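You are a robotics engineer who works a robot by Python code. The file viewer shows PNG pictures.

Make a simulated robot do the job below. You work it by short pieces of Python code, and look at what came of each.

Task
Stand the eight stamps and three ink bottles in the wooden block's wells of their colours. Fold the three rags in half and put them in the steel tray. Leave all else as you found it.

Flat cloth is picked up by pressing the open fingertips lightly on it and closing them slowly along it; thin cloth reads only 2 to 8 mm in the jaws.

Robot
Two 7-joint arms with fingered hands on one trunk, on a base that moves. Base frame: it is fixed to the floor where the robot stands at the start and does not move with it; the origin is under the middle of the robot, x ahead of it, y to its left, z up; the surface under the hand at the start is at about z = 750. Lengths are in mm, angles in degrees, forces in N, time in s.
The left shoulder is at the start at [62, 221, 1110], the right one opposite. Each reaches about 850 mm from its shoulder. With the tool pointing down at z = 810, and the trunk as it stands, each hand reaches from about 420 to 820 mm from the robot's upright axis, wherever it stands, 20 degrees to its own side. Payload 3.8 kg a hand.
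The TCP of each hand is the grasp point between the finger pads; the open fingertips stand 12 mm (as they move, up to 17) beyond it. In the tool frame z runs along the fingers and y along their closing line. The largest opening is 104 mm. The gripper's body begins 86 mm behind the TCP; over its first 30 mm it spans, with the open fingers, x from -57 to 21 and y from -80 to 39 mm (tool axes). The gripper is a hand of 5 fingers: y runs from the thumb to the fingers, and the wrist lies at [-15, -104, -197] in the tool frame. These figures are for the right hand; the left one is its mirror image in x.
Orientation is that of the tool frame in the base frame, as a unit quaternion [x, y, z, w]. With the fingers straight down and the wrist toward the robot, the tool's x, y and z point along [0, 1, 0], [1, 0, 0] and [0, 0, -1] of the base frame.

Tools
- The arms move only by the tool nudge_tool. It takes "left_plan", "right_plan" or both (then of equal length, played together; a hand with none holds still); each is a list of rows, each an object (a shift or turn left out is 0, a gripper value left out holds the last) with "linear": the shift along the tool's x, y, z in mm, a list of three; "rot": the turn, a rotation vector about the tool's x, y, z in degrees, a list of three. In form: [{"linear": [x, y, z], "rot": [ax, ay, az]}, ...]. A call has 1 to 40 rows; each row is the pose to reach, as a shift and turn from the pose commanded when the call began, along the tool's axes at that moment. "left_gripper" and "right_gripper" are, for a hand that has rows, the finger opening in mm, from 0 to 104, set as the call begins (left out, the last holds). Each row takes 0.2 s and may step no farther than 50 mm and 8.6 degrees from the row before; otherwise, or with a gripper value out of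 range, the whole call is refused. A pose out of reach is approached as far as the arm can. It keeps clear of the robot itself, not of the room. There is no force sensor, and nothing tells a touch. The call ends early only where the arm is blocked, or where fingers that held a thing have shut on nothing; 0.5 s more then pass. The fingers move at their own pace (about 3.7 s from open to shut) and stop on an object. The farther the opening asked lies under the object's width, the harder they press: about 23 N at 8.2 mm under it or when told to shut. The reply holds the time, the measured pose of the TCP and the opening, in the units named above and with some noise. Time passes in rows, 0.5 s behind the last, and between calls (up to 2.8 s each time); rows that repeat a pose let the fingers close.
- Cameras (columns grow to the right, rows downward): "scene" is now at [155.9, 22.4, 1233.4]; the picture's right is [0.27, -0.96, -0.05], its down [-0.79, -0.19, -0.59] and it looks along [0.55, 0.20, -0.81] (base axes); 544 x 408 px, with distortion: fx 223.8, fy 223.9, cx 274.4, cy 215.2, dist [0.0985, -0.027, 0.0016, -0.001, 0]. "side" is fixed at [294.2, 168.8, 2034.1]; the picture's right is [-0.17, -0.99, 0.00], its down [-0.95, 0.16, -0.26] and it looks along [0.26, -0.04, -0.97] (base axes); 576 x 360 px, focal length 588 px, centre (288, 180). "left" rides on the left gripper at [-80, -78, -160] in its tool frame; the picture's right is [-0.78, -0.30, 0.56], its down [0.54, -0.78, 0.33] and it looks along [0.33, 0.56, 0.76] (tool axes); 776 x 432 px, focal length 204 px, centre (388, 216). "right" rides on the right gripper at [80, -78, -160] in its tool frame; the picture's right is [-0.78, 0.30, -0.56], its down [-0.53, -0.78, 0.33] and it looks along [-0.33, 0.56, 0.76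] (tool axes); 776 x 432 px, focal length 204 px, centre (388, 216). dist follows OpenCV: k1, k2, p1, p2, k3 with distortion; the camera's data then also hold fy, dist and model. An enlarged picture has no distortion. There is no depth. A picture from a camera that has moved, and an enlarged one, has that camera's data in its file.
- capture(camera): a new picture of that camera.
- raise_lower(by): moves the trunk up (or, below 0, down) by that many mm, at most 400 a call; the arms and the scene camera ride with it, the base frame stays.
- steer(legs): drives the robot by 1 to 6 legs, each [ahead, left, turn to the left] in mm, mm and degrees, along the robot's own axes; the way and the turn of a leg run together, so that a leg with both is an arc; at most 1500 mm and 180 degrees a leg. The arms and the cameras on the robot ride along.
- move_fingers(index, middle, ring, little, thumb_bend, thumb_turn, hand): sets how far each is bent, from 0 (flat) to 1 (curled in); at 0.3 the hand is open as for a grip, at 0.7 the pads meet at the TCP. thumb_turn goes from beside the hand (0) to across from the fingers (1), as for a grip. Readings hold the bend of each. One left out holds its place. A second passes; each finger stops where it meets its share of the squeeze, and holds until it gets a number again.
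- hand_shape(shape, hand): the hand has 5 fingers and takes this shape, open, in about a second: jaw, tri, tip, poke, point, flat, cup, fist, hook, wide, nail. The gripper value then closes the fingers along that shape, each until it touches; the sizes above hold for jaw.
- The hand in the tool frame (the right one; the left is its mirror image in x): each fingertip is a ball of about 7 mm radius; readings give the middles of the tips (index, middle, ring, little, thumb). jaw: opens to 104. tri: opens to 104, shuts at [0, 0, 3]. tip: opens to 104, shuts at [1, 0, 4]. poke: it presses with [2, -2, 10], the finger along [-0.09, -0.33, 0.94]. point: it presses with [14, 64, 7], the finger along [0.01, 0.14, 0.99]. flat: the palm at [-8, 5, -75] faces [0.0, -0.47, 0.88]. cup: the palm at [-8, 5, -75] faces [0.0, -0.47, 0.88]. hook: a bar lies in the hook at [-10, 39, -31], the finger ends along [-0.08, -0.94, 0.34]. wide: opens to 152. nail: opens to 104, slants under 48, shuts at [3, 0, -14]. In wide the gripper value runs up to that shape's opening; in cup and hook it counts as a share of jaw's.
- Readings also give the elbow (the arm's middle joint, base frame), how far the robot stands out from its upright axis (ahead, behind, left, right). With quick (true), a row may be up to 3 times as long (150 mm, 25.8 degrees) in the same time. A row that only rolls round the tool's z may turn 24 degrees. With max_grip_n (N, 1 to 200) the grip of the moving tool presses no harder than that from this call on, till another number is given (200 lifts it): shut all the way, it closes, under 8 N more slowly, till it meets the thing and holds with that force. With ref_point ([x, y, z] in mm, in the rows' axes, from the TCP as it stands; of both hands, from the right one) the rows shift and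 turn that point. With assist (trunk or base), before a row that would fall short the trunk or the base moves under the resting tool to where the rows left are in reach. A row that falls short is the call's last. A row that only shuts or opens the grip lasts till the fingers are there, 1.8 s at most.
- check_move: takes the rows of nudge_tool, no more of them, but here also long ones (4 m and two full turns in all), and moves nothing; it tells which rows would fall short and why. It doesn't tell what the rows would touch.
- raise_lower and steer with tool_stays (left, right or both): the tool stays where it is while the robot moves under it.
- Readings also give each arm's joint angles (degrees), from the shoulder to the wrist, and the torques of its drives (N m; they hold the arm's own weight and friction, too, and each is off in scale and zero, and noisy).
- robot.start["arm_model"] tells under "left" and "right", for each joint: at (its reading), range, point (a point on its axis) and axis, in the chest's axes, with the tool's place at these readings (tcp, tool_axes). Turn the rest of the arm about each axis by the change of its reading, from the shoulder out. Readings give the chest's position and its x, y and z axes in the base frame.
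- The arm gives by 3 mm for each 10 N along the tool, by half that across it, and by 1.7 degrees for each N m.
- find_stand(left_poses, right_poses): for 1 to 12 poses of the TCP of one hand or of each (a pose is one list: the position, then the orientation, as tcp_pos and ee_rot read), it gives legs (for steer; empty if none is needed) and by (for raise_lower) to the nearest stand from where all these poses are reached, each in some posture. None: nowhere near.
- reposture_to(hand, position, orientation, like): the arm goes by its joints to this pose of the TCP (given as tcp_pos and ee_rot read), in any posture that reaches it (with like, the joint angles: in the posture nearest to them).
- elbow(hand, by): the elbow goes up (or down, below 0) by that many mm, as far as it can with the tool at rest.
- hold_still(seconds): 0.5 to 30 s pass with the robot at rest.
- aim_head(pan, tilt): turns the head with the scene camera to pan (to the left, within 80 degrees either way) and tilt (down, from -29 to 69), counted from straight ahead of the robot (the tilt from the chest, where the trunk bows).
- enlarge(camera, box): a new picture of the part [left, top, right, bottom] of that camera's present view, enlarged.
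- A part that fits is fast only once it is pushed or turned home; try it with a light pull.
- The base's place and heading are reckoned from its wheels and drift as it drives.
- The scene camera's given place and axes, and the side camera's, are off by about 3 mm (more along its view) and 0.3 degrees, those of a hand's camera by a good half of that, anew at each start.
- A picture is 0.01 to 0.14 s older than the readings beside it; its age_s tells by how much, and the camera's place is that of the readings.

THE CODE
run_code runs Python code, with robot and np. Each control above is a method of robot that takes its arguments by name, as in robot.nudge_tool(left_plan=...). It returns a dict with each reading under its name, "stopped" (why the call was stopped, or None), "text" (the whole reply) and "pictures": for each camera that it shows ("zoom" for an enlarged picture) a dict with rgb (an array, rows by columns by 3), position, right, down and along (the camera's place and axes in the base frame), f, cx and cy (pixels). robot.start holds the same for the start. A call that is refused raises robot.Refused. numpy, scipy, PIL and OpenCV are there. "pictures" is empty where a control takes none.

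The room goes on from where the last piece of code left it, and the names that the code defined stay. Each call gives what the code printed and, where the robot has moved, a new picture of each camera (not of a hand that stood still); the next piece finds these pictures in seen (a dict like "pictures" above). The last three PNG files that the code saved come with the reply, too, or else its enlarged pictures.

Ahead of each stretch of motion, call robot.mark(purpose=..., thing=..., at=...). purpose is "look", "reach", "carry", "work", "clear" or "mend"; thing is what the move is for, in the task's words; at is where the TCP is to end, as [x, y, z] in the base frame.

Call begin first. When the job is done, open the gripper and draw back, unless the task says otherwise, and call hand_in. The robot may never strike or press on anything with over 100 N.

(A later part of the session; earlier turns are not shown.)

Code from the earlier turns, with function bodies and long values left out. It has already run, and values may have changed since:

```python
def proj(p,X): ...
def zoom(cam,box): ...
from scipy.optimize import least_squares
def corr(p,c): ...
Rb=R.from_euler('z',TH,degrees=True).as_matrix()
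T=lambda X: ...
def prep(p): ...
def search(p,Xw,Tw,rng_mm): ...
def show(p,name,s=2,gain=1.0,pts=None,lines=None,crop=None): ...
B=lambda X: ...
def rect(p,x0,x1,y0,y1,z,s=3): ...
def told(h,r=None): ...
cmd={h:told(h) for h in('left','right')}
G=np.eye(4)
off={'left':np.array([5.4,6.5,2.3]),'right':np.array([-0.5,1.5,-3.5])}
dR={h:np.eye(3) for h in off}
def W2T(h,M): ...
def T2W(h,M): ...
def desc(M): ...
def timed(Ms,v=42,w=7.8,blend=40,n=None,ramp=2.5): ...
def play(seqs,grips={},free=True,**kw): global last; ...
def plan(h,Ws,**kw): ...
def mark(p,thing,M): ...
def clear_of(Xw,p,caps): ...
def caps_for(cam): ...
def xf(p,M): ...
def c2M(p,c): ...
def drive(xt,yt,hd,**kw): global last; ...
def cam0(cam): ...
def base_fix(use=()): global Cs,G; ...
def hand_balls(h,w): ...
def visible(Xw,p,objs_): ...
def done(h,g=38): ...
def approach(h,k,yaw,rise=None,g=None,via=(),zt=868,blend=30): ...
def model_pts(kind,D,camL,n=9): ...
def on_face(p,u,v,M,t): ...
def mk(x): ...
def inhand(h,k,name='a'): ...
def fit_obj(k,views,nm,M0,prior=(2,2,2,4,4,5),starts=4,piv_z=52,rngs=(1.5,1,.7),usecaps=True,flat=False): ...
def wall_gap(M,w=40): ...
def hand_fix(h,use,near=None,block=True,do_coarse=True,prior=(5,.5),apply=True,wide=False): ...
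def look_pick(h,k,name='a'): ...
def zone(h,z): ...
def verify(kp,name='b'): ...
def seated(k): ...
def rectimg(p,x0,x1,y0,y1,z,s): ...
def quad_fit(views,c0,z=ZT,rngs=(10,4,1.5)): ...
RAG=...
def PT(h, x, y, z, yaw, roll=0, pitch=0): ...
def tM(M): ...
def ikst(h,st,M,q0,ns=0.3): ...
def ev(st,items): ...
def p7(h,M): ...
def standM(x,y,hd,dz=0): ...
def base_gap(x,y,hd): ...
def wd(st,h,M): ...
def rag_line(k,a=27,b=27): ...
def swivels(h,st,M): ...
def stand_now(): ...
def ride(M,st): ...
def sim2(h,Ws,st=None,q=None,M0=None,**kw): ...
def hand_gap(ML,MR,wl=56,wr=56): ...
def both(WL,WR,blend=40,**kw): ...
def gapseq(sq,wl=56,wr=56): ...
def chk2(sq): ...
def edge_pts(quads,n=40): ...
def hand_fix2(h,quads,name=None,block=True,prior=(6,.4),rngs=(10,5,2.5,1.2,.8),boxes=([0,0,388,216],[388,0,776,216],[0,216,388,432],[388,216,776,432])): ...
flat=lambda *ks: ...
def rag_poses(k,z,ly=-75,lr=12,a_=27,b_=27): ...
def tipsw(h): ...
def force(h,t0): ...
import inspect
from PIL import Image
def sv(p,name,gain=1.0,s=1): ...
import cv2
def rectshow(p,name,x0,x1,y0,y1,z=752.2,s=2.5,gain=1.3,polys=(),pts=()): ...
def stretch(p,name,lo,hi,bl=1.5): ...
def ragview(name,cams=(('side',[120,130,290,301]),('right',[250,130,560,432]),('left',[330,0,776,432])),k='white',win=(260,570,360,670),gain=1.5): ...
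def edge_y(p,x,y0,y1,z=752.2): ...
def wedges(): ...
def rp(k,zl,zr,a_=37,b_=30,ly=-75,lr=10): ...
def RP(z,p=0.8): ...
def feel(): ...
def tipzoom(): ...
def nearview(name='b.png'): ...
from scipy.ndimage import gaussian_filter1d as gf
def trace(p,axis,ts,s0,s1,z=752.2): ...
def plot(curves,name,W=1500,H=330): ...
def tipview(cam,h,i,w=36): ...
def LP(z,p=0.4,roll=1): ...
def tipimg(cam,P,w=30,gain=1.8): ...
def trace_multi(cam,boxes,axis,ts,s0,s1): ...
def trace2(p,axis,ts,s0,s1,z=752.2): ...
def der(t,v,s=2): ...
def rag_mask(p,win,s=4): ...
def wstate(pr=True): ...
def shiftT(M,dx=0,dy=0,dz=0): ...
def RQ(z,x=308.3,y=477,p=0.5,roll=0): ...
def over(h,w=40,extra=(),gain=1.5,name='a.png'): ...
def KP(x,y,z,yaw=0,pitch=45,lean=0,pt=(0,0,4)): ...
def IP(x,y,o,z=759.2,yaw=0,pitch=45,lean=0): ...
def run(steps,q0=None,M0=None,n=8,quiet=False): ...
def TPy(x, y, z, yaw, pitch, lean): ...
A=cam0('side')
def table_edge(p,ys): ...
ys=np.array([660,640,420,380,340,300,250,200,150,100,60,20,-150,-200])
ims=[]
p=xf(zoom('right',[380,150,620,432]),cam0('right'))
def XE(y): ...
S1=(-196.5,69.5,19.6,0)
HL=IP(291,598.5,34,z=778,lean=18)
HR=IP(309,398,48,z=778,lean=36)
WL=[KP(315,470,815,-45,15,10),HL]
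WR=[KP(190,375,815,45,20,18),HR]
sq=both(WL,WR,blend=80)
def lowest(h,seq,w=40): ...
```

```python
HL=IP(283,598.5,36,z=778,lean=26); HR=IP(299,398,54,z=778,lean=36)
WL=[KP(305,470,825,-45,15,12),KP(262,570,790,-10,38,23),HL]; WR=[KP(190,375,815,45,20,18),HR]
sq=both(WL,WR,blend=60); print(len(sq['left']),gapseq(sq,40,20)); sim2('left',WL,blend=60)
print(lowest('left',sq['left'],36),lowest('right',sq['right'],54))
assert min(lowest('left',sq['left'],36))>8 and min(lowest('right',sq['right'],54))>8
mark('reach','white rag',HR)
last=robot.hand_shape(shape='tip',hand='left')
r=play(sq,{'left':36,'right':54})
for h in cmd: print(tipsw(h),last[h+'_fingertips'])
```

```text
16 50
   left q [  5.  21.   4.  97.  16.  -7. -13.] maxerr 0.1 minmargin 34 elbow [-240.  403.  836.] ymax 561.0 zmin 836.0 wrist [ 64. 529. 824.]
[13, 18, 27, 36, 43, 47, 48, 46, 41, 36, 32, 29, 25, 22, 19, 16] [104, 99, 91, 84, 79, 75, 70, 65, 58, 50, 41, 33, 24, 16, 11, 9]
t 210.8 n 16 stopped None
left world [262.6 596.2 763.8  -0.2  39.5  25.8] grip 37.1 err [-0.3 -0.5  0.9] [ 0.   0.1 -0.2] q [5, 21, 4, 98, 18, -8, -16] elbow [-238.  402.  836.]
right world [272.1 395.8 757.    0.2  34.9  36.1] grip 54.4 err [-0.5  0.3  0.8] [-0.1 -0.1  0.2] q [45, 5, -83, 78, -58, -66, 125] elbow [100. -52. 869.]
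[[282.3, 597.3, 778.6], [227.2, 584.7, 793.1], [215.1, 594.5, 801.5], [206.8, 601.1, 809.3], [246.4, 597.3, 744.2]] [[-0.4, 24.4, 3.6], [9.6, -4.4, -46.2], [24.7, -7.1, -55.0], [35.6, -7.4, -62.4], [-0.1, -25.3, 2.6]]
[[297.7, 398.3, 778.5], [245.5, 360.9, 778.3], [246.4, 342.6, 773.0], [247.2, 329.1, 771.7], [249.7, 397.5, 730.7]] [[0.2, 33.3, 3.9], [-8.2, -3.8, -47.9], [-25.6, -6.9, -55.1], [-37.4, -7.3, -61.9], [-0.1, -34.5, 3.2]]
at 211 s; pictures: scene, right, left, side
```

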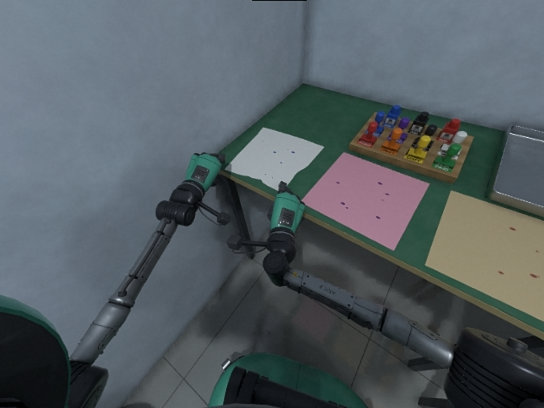

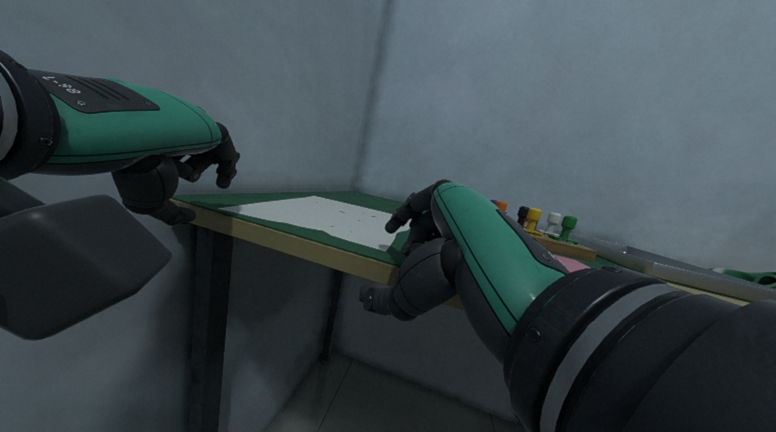

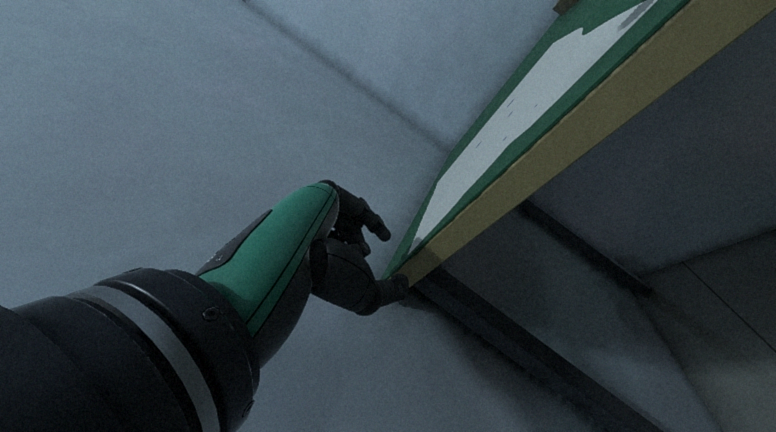

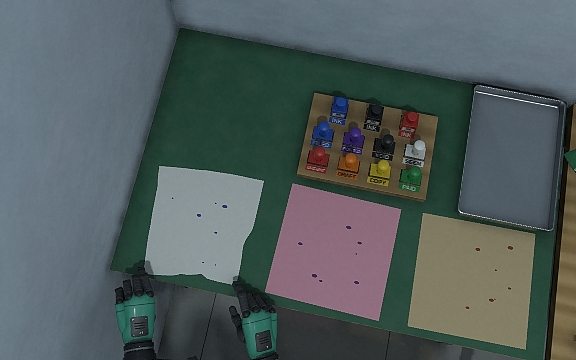

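```python
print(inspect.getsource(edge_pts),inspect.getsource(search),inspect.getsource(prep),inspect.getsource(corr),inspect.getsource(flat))
def outline(k,win,box,s=4):
    ps=xf(zoom('side',box),cam0('side')); a=cv2.GaussianBlur(rect(ps,*win,752.2,s).astype(np.float32),(0,0),1.5)
    m=((np.log(a[...,0]+5)-np.log(a[...,1]+5)>-.22)&(a.sum(2)>170)).astype(np.uint8); m[int((win[1]-275.5)*s):]=0
    cs,_=cv2.findContours(m,cv2.RETR_EXTERNAL,cv2.CHAIN_APPROX_NONE); c=max(cs,key=cv2.contourArea)[:,0].astype(float)
    return np.c_[win[1]-c[:,1]/s,win[3]-c[:,0]/s]
OL=outline('white',(260,570,360,670),[120,150,290,301]); OLw=np.array([B([*q_,752.2]) for q_ in OL[::12]])
def ball_pts(z,P,r=7):
    a=np.linspace(0,2*np.pi,24); d=P-z['position']; d/=np.linalg.norm(d); e1=np.cross(d,[0,0,1]); e1/=np.linalg.norm(e1); e2=np.cross(d,e1); return P+r*(np.outer(np.cos(a),e1)+np.outer(np.sin(a),e2))
def edgeL(z): return np.array([B([XE(y),y,z]) for y in np.linspace(-270,672,60)])
def vw(cam,c,w,hands=('left','right'),gain=2,pts=None,size=None,edge=True):
    A=cam0(cam); p=xf(robot.capture(camera=cam)['pictures'][cam],A); H,W=p['rgb'].shape[:2]; u,v=proj(p,np.array([B(c)]))[0]; hh=w*H/W
    u=np.clip(u,w,W-w); v=np.clip(v,hh,H-hh); z=xf(zoom(cam,[u-w,v-hh,u+w,v+hh]),A)
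    P=[ball_pts(z,B(tipsw(h)[i])) for h in hands for i in (0,4)]+([] if pts is None else [pts])
    P=np.concatenate(P) if P else None
    fr=lambda L:L[(L-z['position'])@z['along']>30]
    im=show(z,None,776/z['rgb'].shape[1],gain,pts=None if P is None else fr(P),lines=[fr(edgeL(752.2)),fr(edgeL(730))] if edge else None)
    a=np.array(im); o=np.zeros((486,776,3),np.uint8); k=max(0,(a.shape[0]-486)//2); a=a[k:k+486]; o[:a.shape[0],:a.shape[1]]=a[:,:776]; return o
def grid(ims,name='a.png',n=2):
    ims=list(ims)+[np.zeros_like(ims[0])]*(-len(ims)%n); Image.fromarray(np.concatenate([np.concatenate(ims[i:i+n],1) for i in range(0,len(ims),n)],0)).save(name)
grid([vw('left',[280,598,755],60,pts=OLw,gain=2.5),vw('right',[290,400,755],60,pts=OLw),vw('side',[280,598,765],30,pts=OLw,gain=2),vw('side',[290,398,765],30,pts=OLw,gain=2),vw('right',[275,598,760],50,pts=OLw),vw('scene',[280,500,760],60,pts=OLw)])
```

```text
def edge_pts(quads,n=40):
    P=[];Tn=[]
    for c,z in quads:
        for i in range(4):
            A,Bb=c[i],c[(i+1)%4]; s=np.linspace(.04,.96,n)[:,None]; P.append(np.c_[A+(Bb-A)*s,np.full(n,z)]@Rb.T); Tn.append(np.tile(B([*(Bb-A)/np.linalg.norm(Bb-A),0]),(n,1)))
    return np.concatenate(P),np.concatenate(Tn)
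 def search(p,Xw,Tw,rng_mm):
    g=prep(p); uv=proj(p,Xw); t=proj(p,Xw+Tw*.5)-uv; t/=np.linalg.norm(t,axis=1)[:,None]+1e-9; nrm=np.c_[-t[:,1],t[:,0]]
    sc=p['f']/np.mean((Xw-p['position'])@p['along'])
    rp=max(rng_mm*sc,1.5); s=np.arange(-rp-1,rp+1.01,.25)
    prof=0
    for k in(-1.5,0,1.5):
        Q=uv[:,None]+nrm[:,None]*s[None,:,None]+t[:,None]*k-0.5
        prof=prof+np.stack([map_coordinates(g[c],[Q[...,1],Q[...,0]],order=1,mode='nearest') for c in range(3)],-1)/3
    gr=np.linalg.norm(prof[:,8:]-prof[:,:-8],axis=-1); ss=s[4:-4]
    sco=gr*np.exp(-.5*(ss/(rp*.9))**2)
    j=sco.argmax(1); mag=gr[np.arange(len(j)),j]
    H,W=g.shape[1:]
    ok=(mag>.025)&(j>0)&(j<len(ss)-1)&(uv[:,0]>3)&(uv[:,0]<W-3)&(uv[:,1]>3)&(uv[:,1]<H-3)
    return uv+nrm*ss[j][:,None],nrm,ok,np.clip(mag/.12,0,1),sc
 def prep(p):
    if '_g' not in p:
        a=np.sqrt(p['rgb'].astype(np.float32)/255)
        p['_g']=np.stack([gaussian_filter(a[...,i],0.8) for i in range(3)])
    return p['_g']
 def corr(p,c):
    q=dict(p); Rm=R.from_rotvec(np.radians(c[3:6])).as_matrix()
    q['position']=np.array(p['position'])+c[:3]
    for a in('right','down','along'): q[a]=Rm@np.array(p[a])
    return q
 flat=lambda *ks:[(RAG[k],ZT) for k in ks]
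at 211 s; pictures: a.png
```

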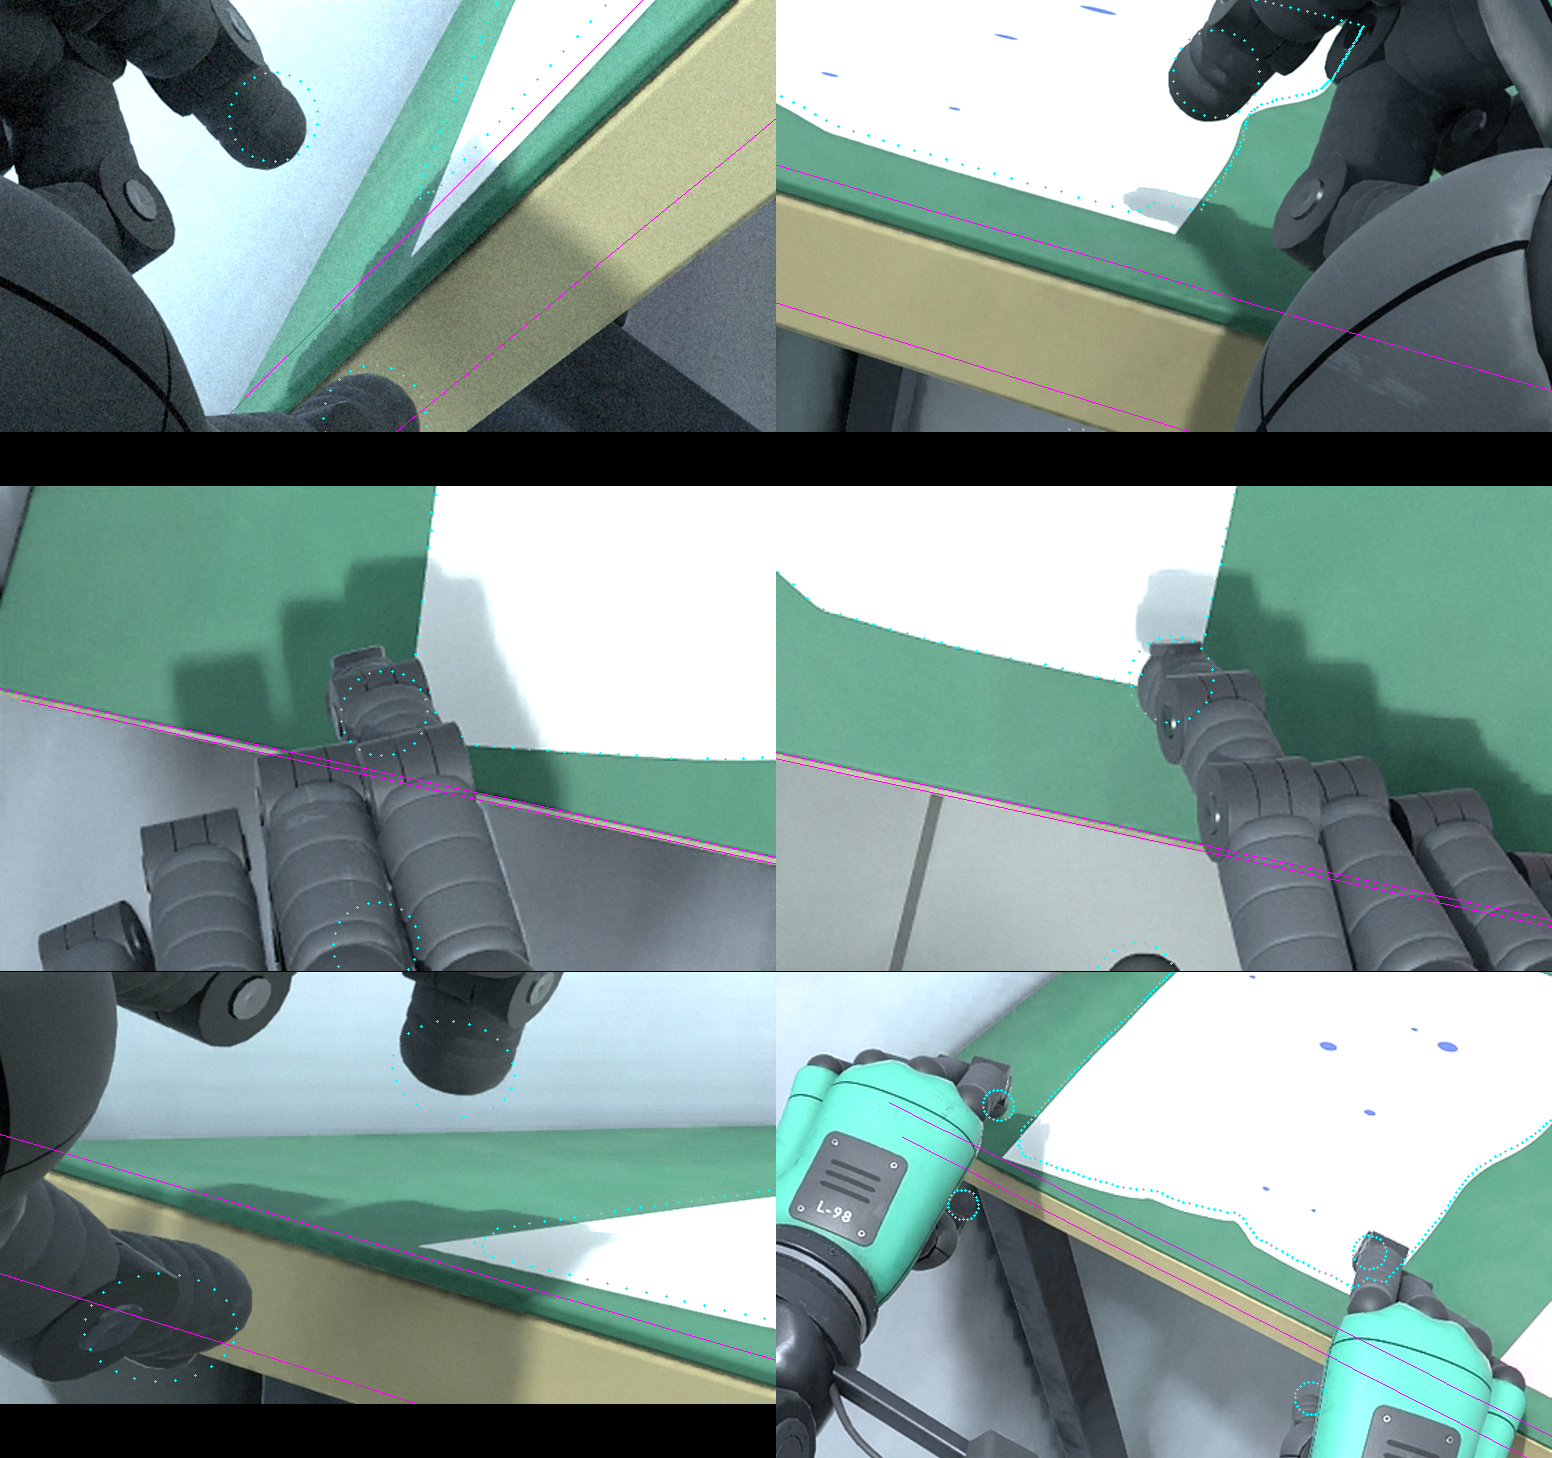

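```python
def poly_pts(OL,step=16,excl=()):
    S=np.c_[gf(OL[:,0],6,mode='wrap'),gf(OL[:,1],6,mode='wrap')]; Tg=np.roll(S,-3,0)-np.roll(S,3,0); Tg/=np.linalg.norm(Tg,axis=1)[:,None]+1e-9
    k=np.arange(0,len(S),step); k=[i for i in k if all(np.hypot(*(S[i]-e[:2]))>e[2] for e in map(np.array,excl))]
    return np.array([B([*S[i],752.2]) for i in k]),np.array([B([*Tg[i],0]) for i in k])
EZ=[750.6,730.5]
def edge_lines(y0,y1,zs=None):
    ys=np.arange(y0,y1,6.); zs=EZ if zs is None else zs
    return np.array([B([XE(y),y,z]) for z in zs for y in ys]),np.tile(B([0,1.,0]),(len(ys)*len(zs),1))
def fit_hand(h,X,Tn,boxes,prior=(6,.3),rngs=(7,4,2,1.2,.8),apply=True,c0=None,dmax=450):
    A=cam0(h); ps=[xf(zoom(h,b),A) for b in boxes]; caps=caps_for(h); c=np.zeros(6) if c0 is None else np.r_[c0,0,0,0.]
    for p in ps: prep(p)
    for rg in rngs:
        obs=[]
        for p in ps:
            q=corr(p,c); uv=proj(q,X); H,W=p['rgb'].shape[:2]; dep=(X-q['position'])@q['along']
            v=(uv[:,0]>4)&(uv[:,0]<W-4)&(uv[:,1]>4)&(uv[:,1]<H-4)&(dep>50)&(np.linalg.norm(X-q['position'],axis=1)<dmax); Xw=X[v];Tw=Tn[v]
            if len(Xw)<4: continue
            v=clear_of(Xw,q,caps); Xw=Xw[v];Tw=Tw[v]
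            if len(Xw)<4: continue
            e,nr,ok,w,sc=search(q,Xw,Tw,rg); obs.append((p,Xw[ok],e[ok],nr[ok],w[ok],sc))
        f_=lambda c:np.concatenate([((proj(corr(p,c),X_)-e)*nr).sum(1)*w/sc for p,X_,e,nr,w,sc in obs]+[c[:3]/prior[0]*.3,c[3:]/prior[1]*.3])
        so=least_squares(f_,c,loss='cauchy',f_scale=max(rg/5,.25));c=so.x
    A=c2M(ps[0],c)@A; V=A@told(h); old=T2W(h,told(h)); Q=G@V
    print(h,'change',T(V[:3,3]-old[:3,3]).round(1),'rot',c[3:].round(2),'res',round(float(np.median(abs(so.fun))),2),sum(len(o[1]) for o in obs))
    if apply: off[h]=told(h)[:3,3]-Q[:3,3]; dR[h]=Q[:3,:3].T@told(h)[:3,:3]
X1,T1=poly_pts(OL,excl=[(280,599,22),(297,397,22)])
X2,T2=edge_lines(330,665,[750.6])
X=np.r_[X1,X2];Tn=np.r_[T1,T2]
fit_hand('right',X,Tn,[[170,160,320,260],[300,180,450,300]],c0=[0,0,3.5])
fit_hand('left',X,Tn,[[360,140,560,300],[480,0,720,160]],c0=[0,0,5.5])
def edgeL(z): return np.array([B([XE(y),y,z if z<752 else 750.6]) for y in np.linspace(-270,672,60)])
cs_=np.array([B([279.7,599.5,752.2]),B([297.5,397,752.2])]); PP=np.r_[X1,cs_]
grid([vw('left',[280,598,755],60,pts=PP,gain=2.5),vw('right',[290,400,755],60,pts=PP),vw('side',[280,598,765],30,pts=PP,gain=2),vw('side',[290,398,765],30,pts=PP,gain=2),vw('right',[275,598,760],50,pts=PP),vw('left',[297,450,752],130,pts=PP,gain=2.5)])
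print(tipsw('left'),tipsw('right'))
```

```text
right change [13.4 -2.  -3.1] rot [1.53 0.42 3.42] res 0.06 179
left change [5.5 1.8 3. ] rot [-0.02  0.27  0.74] res 0.05 240
[[287.8, 599.4, 781.5], [232.9, 586.1, 796.3], [220.7, 595.8, 804.7], [212.4, 602.3, 812.6], [251.8, 598.9, 747.3]] [[311.3, 397.4, 775.1], [261.4, 357.0, 774.8], [263.4, 338.9, 769.1], [264.9, 325.4, 767.5], [262.6, 394.7, 728.0]]
at 211 s; pictures: a.png
```

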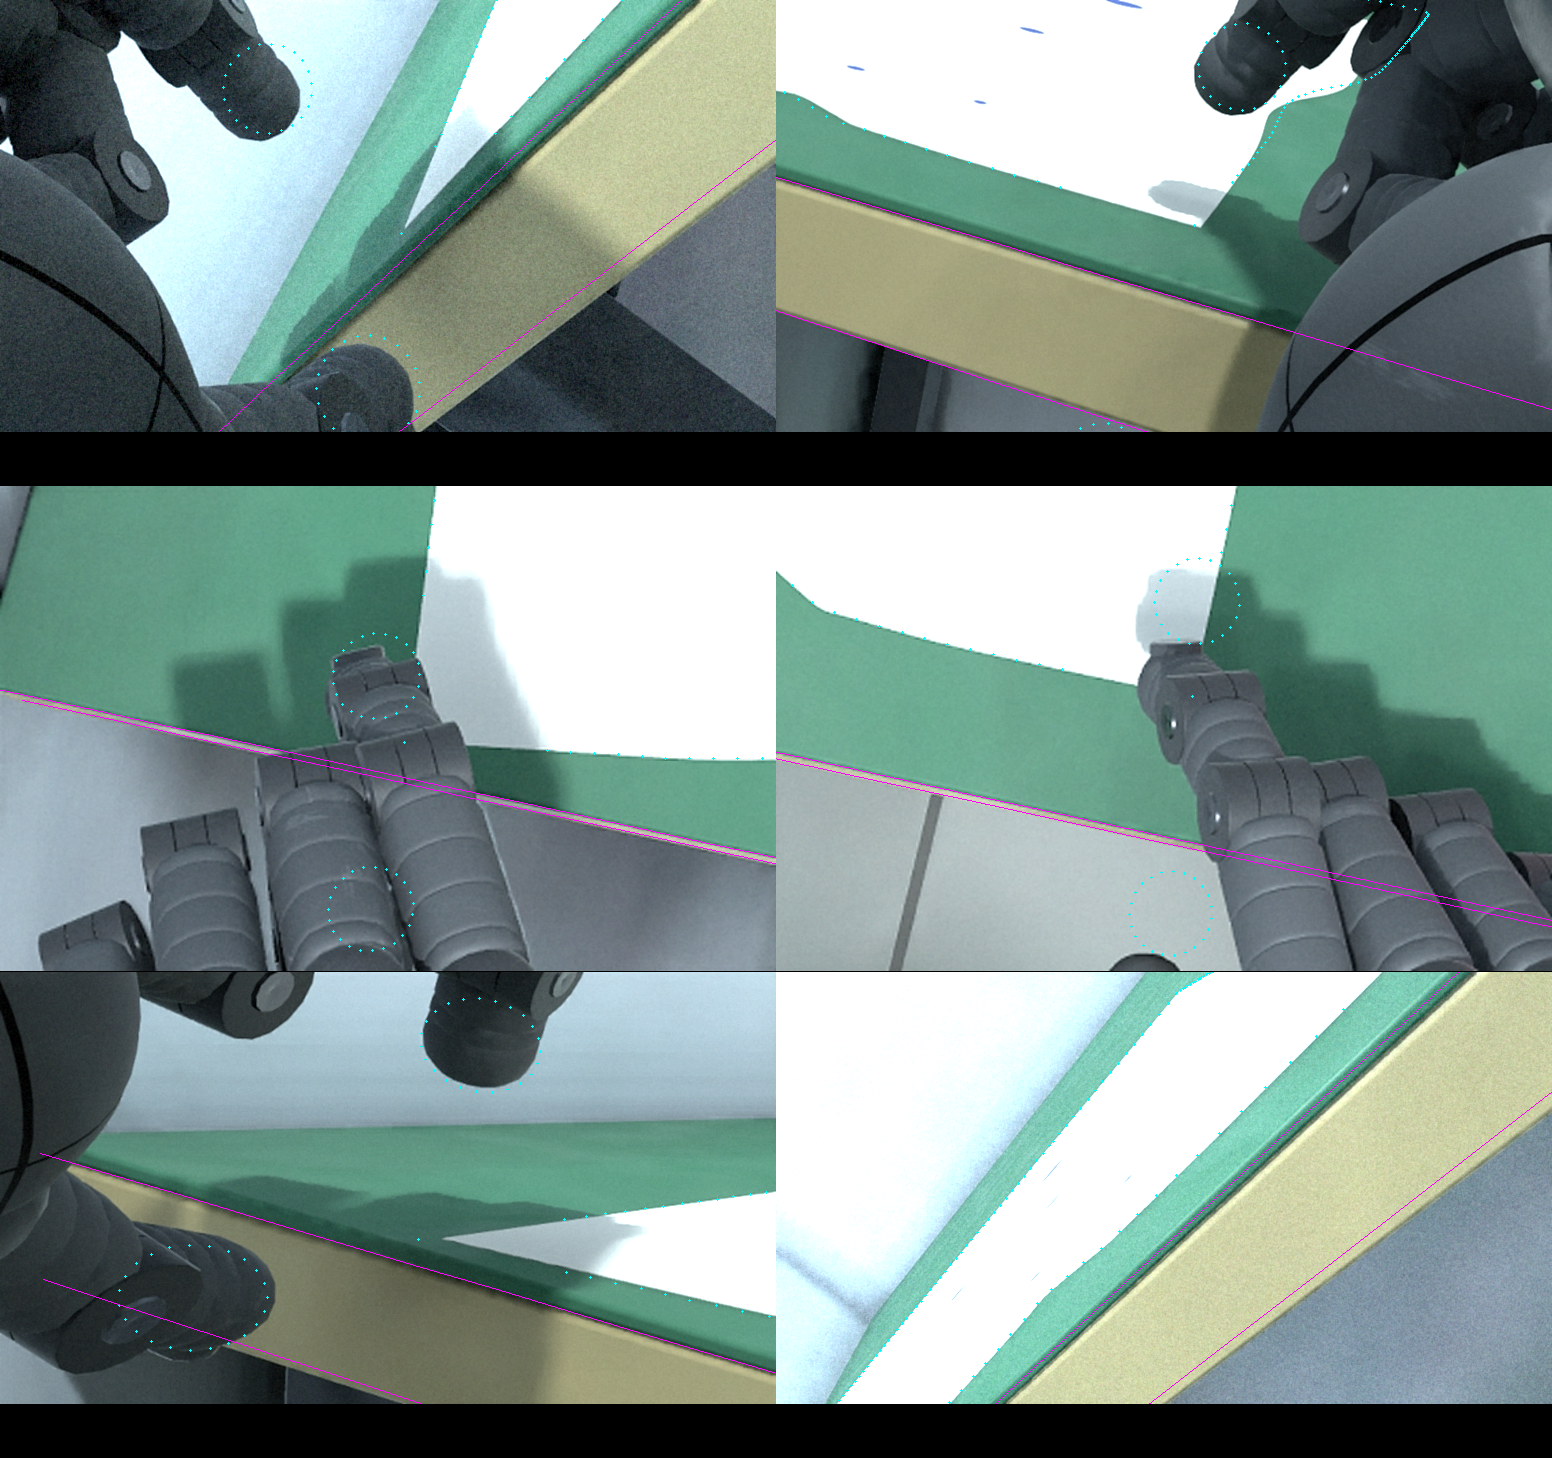

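```python
def setcal(h,Mw,Mt=None):
    Mt=cmd[h] if Mt is None else Mt; Q=G@Mw; off[h]=Mt[:3,3]-Q[:3,3]; dR[h]=Q[:3,:3].T@Mt[:3,:3]
setcal('left',HL); setcal('right',HR); print(tipsw('left')[0],tipsw('right')[0])
def fit_hand(h,X,Tn,boxes,dx=None,rngs=(4,2,1.2,.8),apply=True,c0=None,dmax=450,rp=.02,sx=.03):
    A=cam0(h); ps=[xf(zoom(h,b),A) for b in boxes]; caps=caps_for(h); c=np.zeros(6) if c0 is None else np.r_[B(c0),0,0,0.]; tcp=T2W(h,told(h))[:3,3]
    for p in ps: prep(p)
    for rg in rngs:
        obs=[]
        for p in ps:
            q=corr(p,c); uv=proj(q,X); H,W=p['rgb'].shape[:2]; dep=(X-q['position'])@q['along']
            v=(uv[:,0]>4)&(uv[:,0]<W-4)&(uv[:,1]>4)&(uv[:,1]<H-4)&(dep>50)&(np.linalg.norm(X-q['position'],axis=1)<dmax); Xw=X[v];Tw=Tn[v]
            if len(Xw)<4: continue
            v=clear_of(Xw,q,caps); Xw=Xw[v];Tw=Tw[v]
            if len(Xw)<4: continue
            e,nr,ok,w,sc=search(q,Xw,Tw,rg); obs.append((p,Xw[ok],e[ok],nr[ok],w[ok],sc))
        def f_(c):
            d=T(c[:3]+np.cross(np.radians(c[3:]),tcp-ps[0]['position']))
            return np.concatenate([((proj(corr(p,c),X_)-e)*nr).sum(1)*w/sc for p,X_,e,nr,w,sc in obs]),np.r_[c[:3]/20,c[3:]/.5,[] if dx is None else (d[0]-dx)/.5]
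        def g_(c):
            a,b=f_(c); s=max(rg/5,.25); return np.r_[np.sign(a)*s*np.sqrt(np.log1p((a/s)**2)),b]
        so=least_squares(g_,c);c=so.x
    A=c2M(ps[0],c)@A; V=A@told(h); old=T2W(h,told(h))
    print(h,'change',T(V[:3,3]-old[:3,3]).round(1),'rot',c[3:].round(2),'res',round(float(np.median(abs(f_(c)[0]))),2),sum(len(o[1]) for o in obs))
    if apply: setcal(h,V,told(h))
fit_hand('right',X1,T1,[[170,160,320,260],[300,180,450,300]],dx=-.5,c0=[-.5,-.5,3.5])
fit_hand('left',X1,T1,[[360,140,560,300],[480,0,720,160]],dx=4.3,c0=[4.3,1.5,3.5])
def edgeL(z): return np.array([B([XE(y),y,728 if z<752 else 749.2]) for y in np.linspace(-270,672,60)])
grid([vw('left',[280,598,755],60,pts=PP,gain=2.5),vw('right',[290,400,755],60,pts=PP),vw('side',[280,598,765],30,pts=PP,gain=2),vw('side',[290,398,765],30,pts=PP,gain=2),vw('right',[275,598,760],50,pts=PP),vw('left',[297,450,752],130,pts=PP,gain=2.5)])
print(tipsw('left'),tipsw('right'))
```

```text
[282.3, 597.3, 778.6] [297.7, 398.3, 778.5]
right change [-0.5 -1.9  1.7] rot [-0.16 -0.19  0.21] res 0.03 128
left change [4.5 2.3 3.1] rot [-0.07  0.33  0.67] res 0.03 222
[[286.9, 599.9, 781.6], [231.9, 586.7, 796.4], [219.7, 596.4, 804.8], [211.4, 602.9, 812.7], [250.8, 599.4, 747.4]] [[297.1, 396.5, 780.3], [245.0, 358.9, 779.9], [246.1, 340.6, 774.7], [246.9, 327.1, 773.4], [249.2, 395.4, 732.3]]
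at 211 s; pictures: a.png
```

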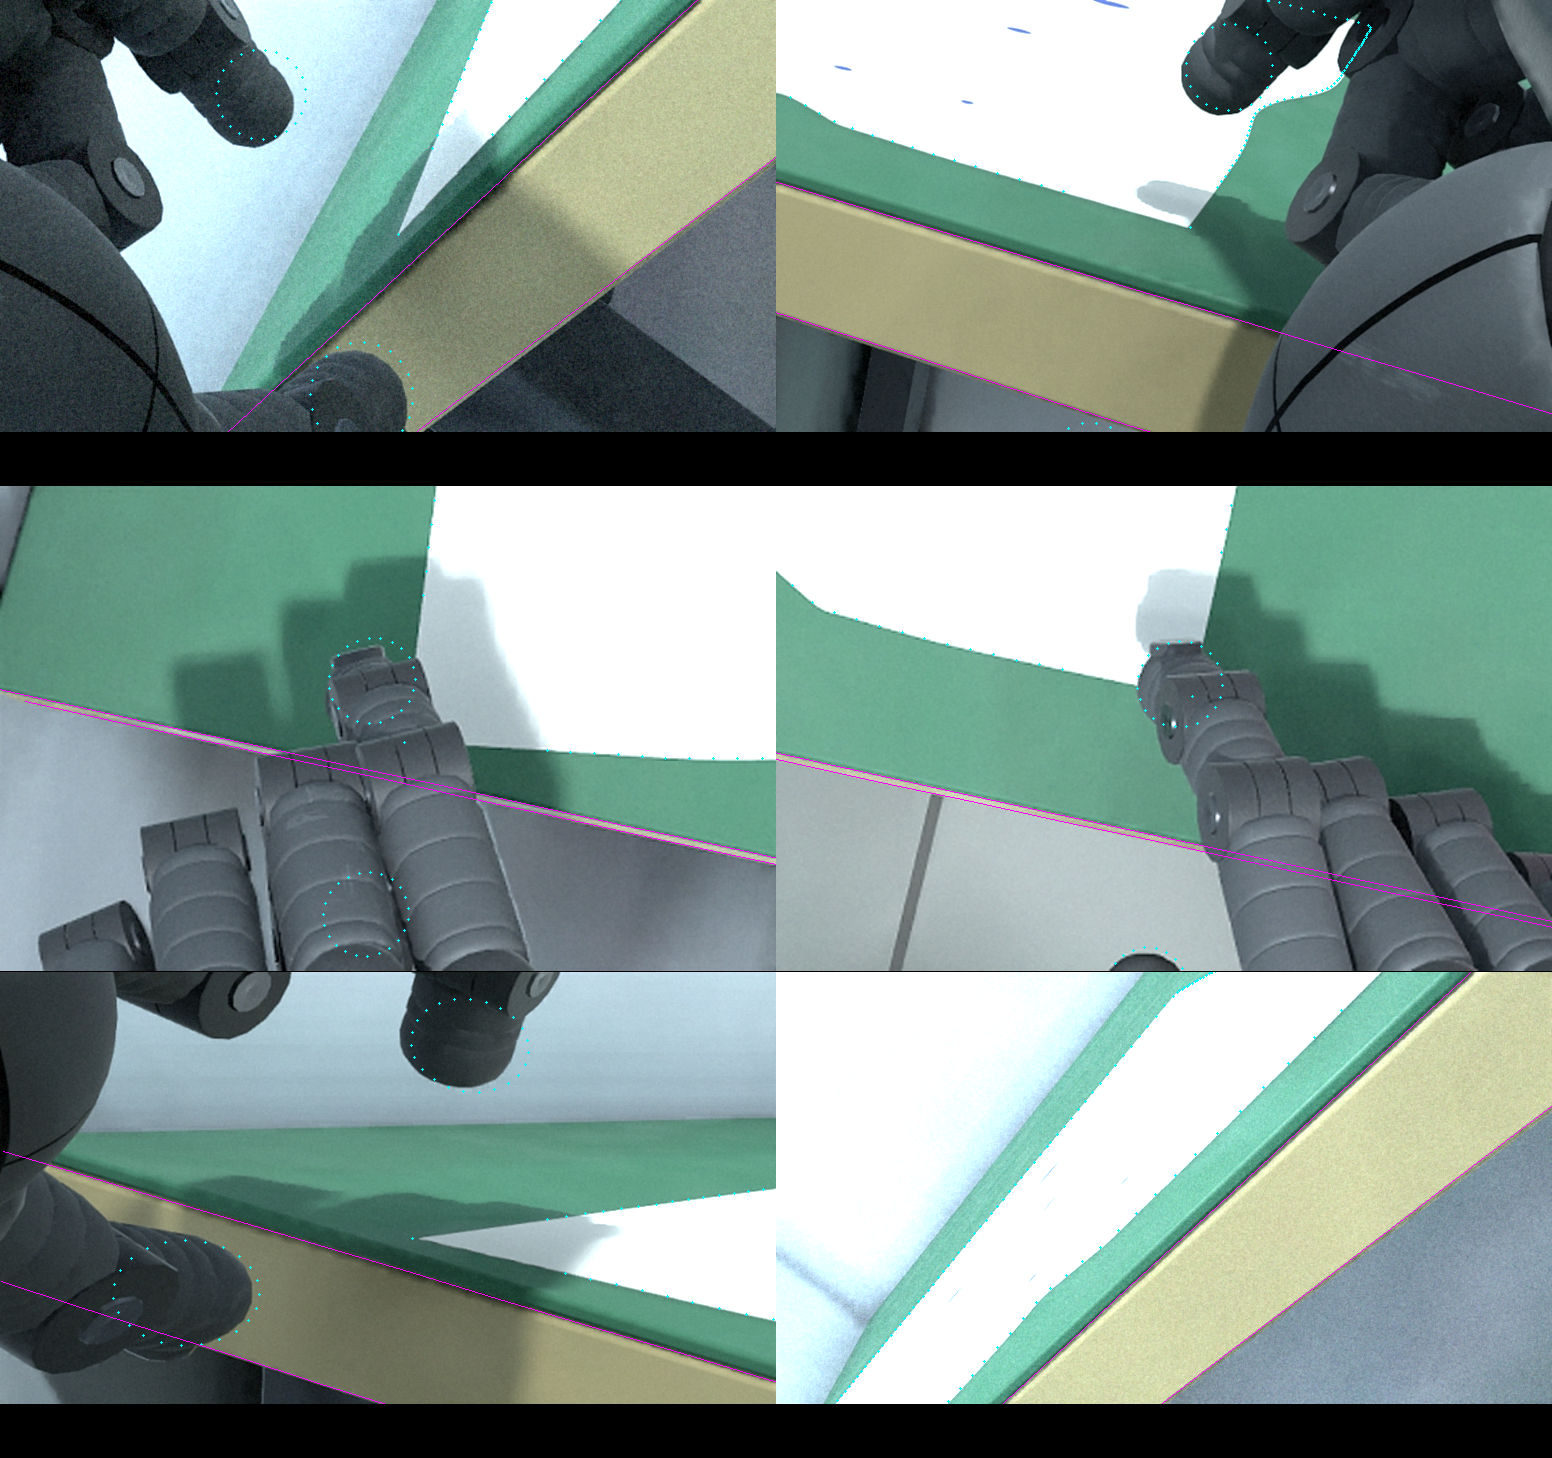

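```python
tq1={h:np.array(last[h+'_joint torques']) for h in cmd}
def IL(x,z,o=36,y=598.3): return IP(x,y,o,z=z,lean=26)
def IR(x,z,o=54,y=397.2): return IP(x,y,o,z=z,lean=36)
def feel():
    for h in cmd: print(h,'F',force(h,tq1[h]),'err',T(told(h)[:3,3]-cmd[h][:3,3]).round(1),'w',last[h+'_grip_width'],'tips',[t for i,t in enumerate(tipsw(h)) if i in (0,4)])
sq=both([IL(290,766),IL(290,757.5)],[IR(307.5,766),IR(307.5,757.5)],blend=5,v=7)
r=play(sq); feel()
def look2(cl,cr,name='a.png'): grid([vw('left',cl,45,gain=2.5,edge=False),vw('right',cr,45,edge=False),vw('right',cl,32,edge=False),vw('side',cr,22,gain=1.6,edge=False)],name)
look2([280,599,752],[295,397,755])
```

```text
t 213.5 n 7 stopped None
left world [269.  595.9 743.8  -0.2  39.6  26.1] grip 37.1 err [-1.  -0.3  1.4] [ 0.1 -0.2 -0. ] q [6, 21, 2, 92, 18, -2, -16] elbow [-235.  404.  836.]
right world [279.7 394.2 746.2   1.   35.4  35.1] grip 53.7 err [-1.6 -0.1 10.5] [-1.2 -0.  -0.2] q [45, 3, -83, 73, -58, -64, 126] elbow [ 97. -46. 869.]
left F [1.2 1.1 0.1] err [-0.8 -0.6  1.4] w 37.1 tips [[288.6, 597.1, 758.7], [252.8, 597.0, 724.2]]
right F [-2.3 -4.3 18.1] err [-1.5 -0.6 10.5] w 53.7 tips [[305.2, 397.0, 767.8], [257.4, 395.6, 719.8]]
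at 214 s; pictures: scene, right, left, side, a.png
```

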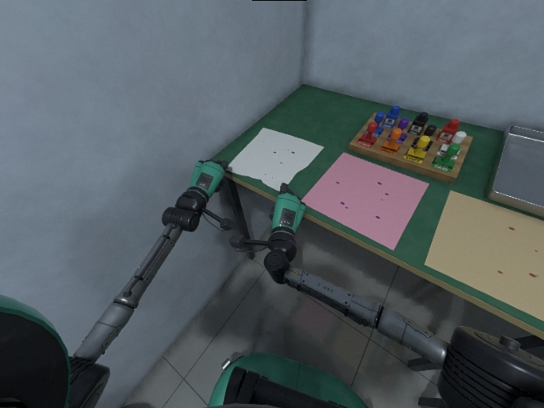

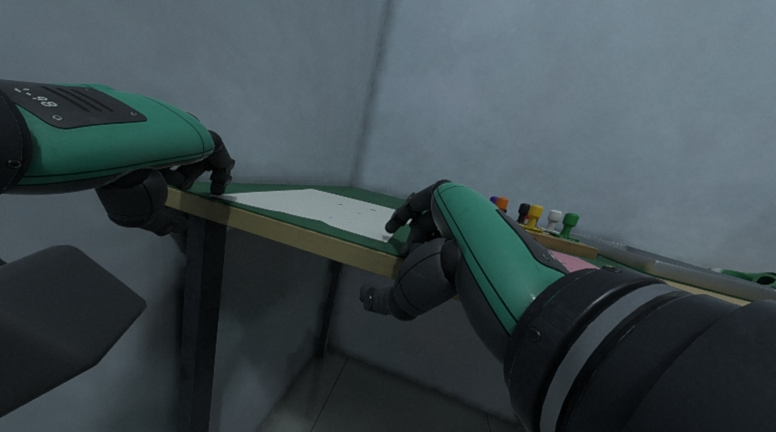

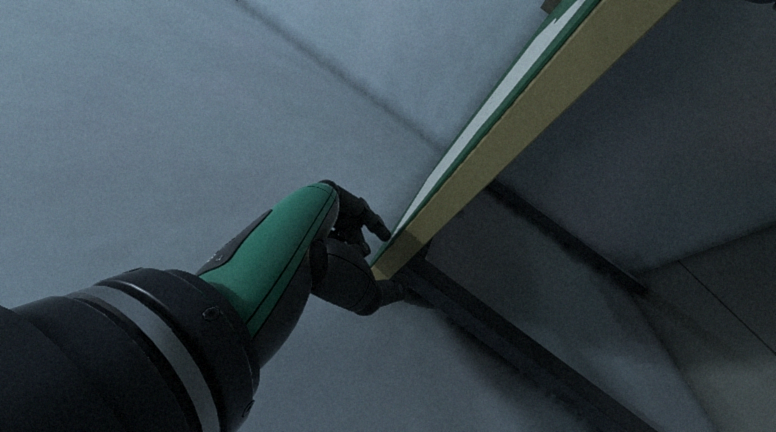

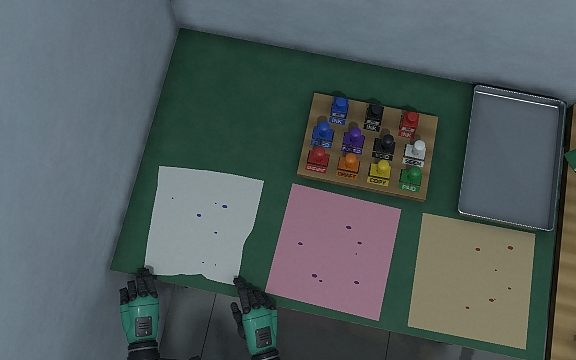

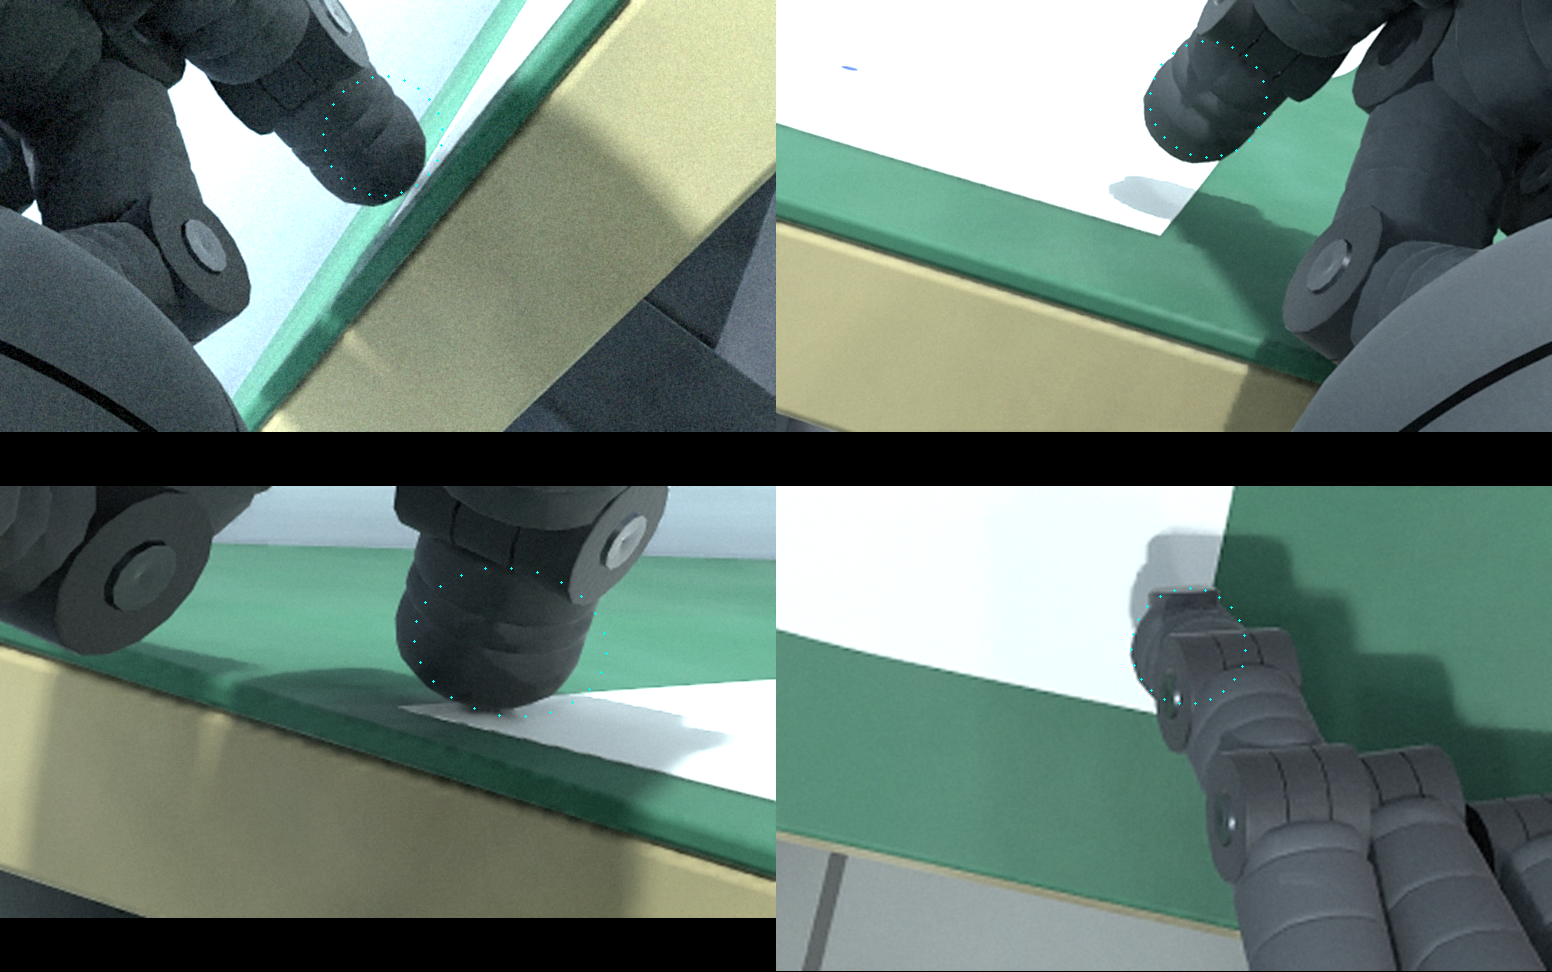

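```python
def IR(x,z,o=40,y=397.2,p=34,l=28): return IP(x,y,o,z=z,pitch=p,lean=l)
Mnow=IP(306,397.2,54,z=770,lean=36)
WR=[Mnow,IR(307.5,772),IR(307.5,764)]
sim2('right',WR,M0=Mnow,blend=5); mark('mend','white rag',IR(307.5,758))
sq=[W2T('right',Mnow)]+timed([W2T('right',M) for M in WR],blend=6,v=10,w=5)
print(len(sq),lowest('right',sq,44))
r=play({'right':sq},{'right':40}); feel()
```

```text
right q [ 44.   1. -76.  78. -43. -67. 111.] maxerr 0.1 minmargin 24 elbow [ 90. -36. 870.] ymax -36.0 zmin 869.0 wrist [101. 290. 827.]
7 [-2, -2, 0, 2, 4, 0, -2]
t 215.3 n 7 stopped None
right world [283.  395.1 752.3   0.2  29.6  27.9] grip 39.4 err [-0.2 -0.2  0.5] [-0.2  0.   0.1] q [45, 1, -77, 78, -42, -68, 111] elbow [ 97. -36. 871.]
left F [-0.9  0.4  1.3] err [0.9 0.3 0.1] w 37.4 tips [[291.0, 598.1, 757.1], [254.4, 598.0, 722.9]]
right F [-1.3 -2.8  0.8] err [-0.1 -0.3  0.5] w 39.4 tips [[306.5, 396.8, 764.1], [261.4, 396.1, 734.2]]
at 215 s; pictures: scene, right, side
```

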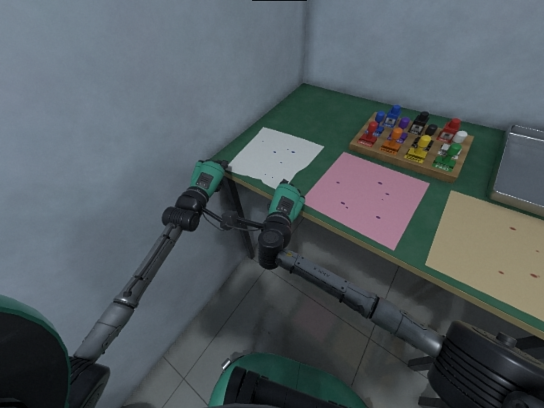

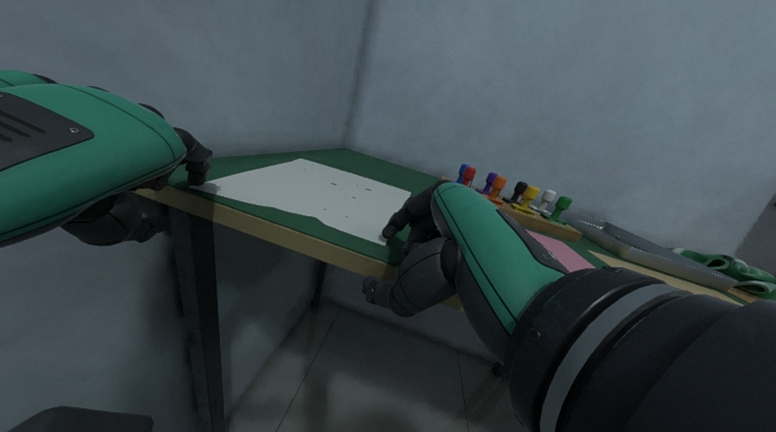

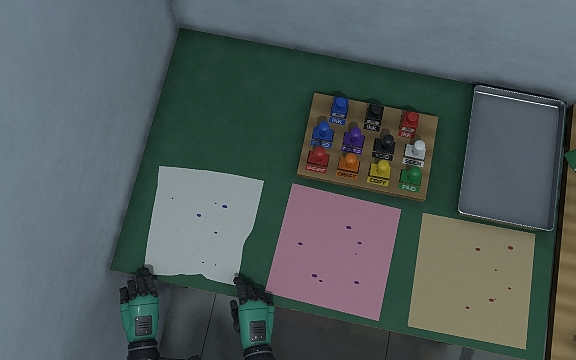

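```python
print(hand_gap(T2W('left',told('left')),IR(295,757),36,40), hand_gap(T2W('left',told('left')),T2W('right',told('right')),36,40))
mark('work','white rag',IR(298,757.5))
r=play({'right':plan('right',[IR(307.5,757.3)],n=3)}); feel()
look2([283,599,752],[297,397,755],'b.png')
r=play({'right':plan('right',[IR(298,757.3)],n=4)}); feel()
look2([283,599,752],[292,397,755])
```

```text
60 63
t 216.4 n 3 stopped None
right world [282.6 395.9 746.9   0.2  29.7  28. ] grip 42.8 err [-0.3  0.7  1.8] [-0.2 -0.2  0.2] q [45, 1, -77, 77, -43, -68, 112] elbow [ 95. -35. 870.]
left F [-0.2  1.6  1.3] err [0.6 0.5 0. ] w 37.7 tips [[290.1, 598.2, 756.8], [254.1, 598.2, 722.8]]
right F [-1.9 -2.6  3.5] err [-0.5  0.6  1.8] w 42.8 tips [[307.2, 397.3, 760.6], [261.0, 396.9, 728.7]]
t 217.7 n 4 stopped None
right world [274.4 394.4 747.1   0.1  29.8  27.8] grip 43.2 err [ 0.3 -1.1  2. ] [-0.3 -0.1 -0. ] q [44, 1, -77, 78, -43, -69, 112] elbow [ 92. -36. 868.]
left F [ 0.3 -0.2  1.4] err [ 0.8 -0.1  0.1] w 36.0 tips [[290.7, 599.0, 758.0], [254.4, 597.5, 722.9]]
right F [ 1.6 -2.2  3.8] err [ 0.7 -0.9  2. ] w 43.2 tips [[299.0, 395.8, 760.8], [252.0, 395.4, 728.8]]
at 218 s; pictures: scene, right, side, b.png, a.png
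```

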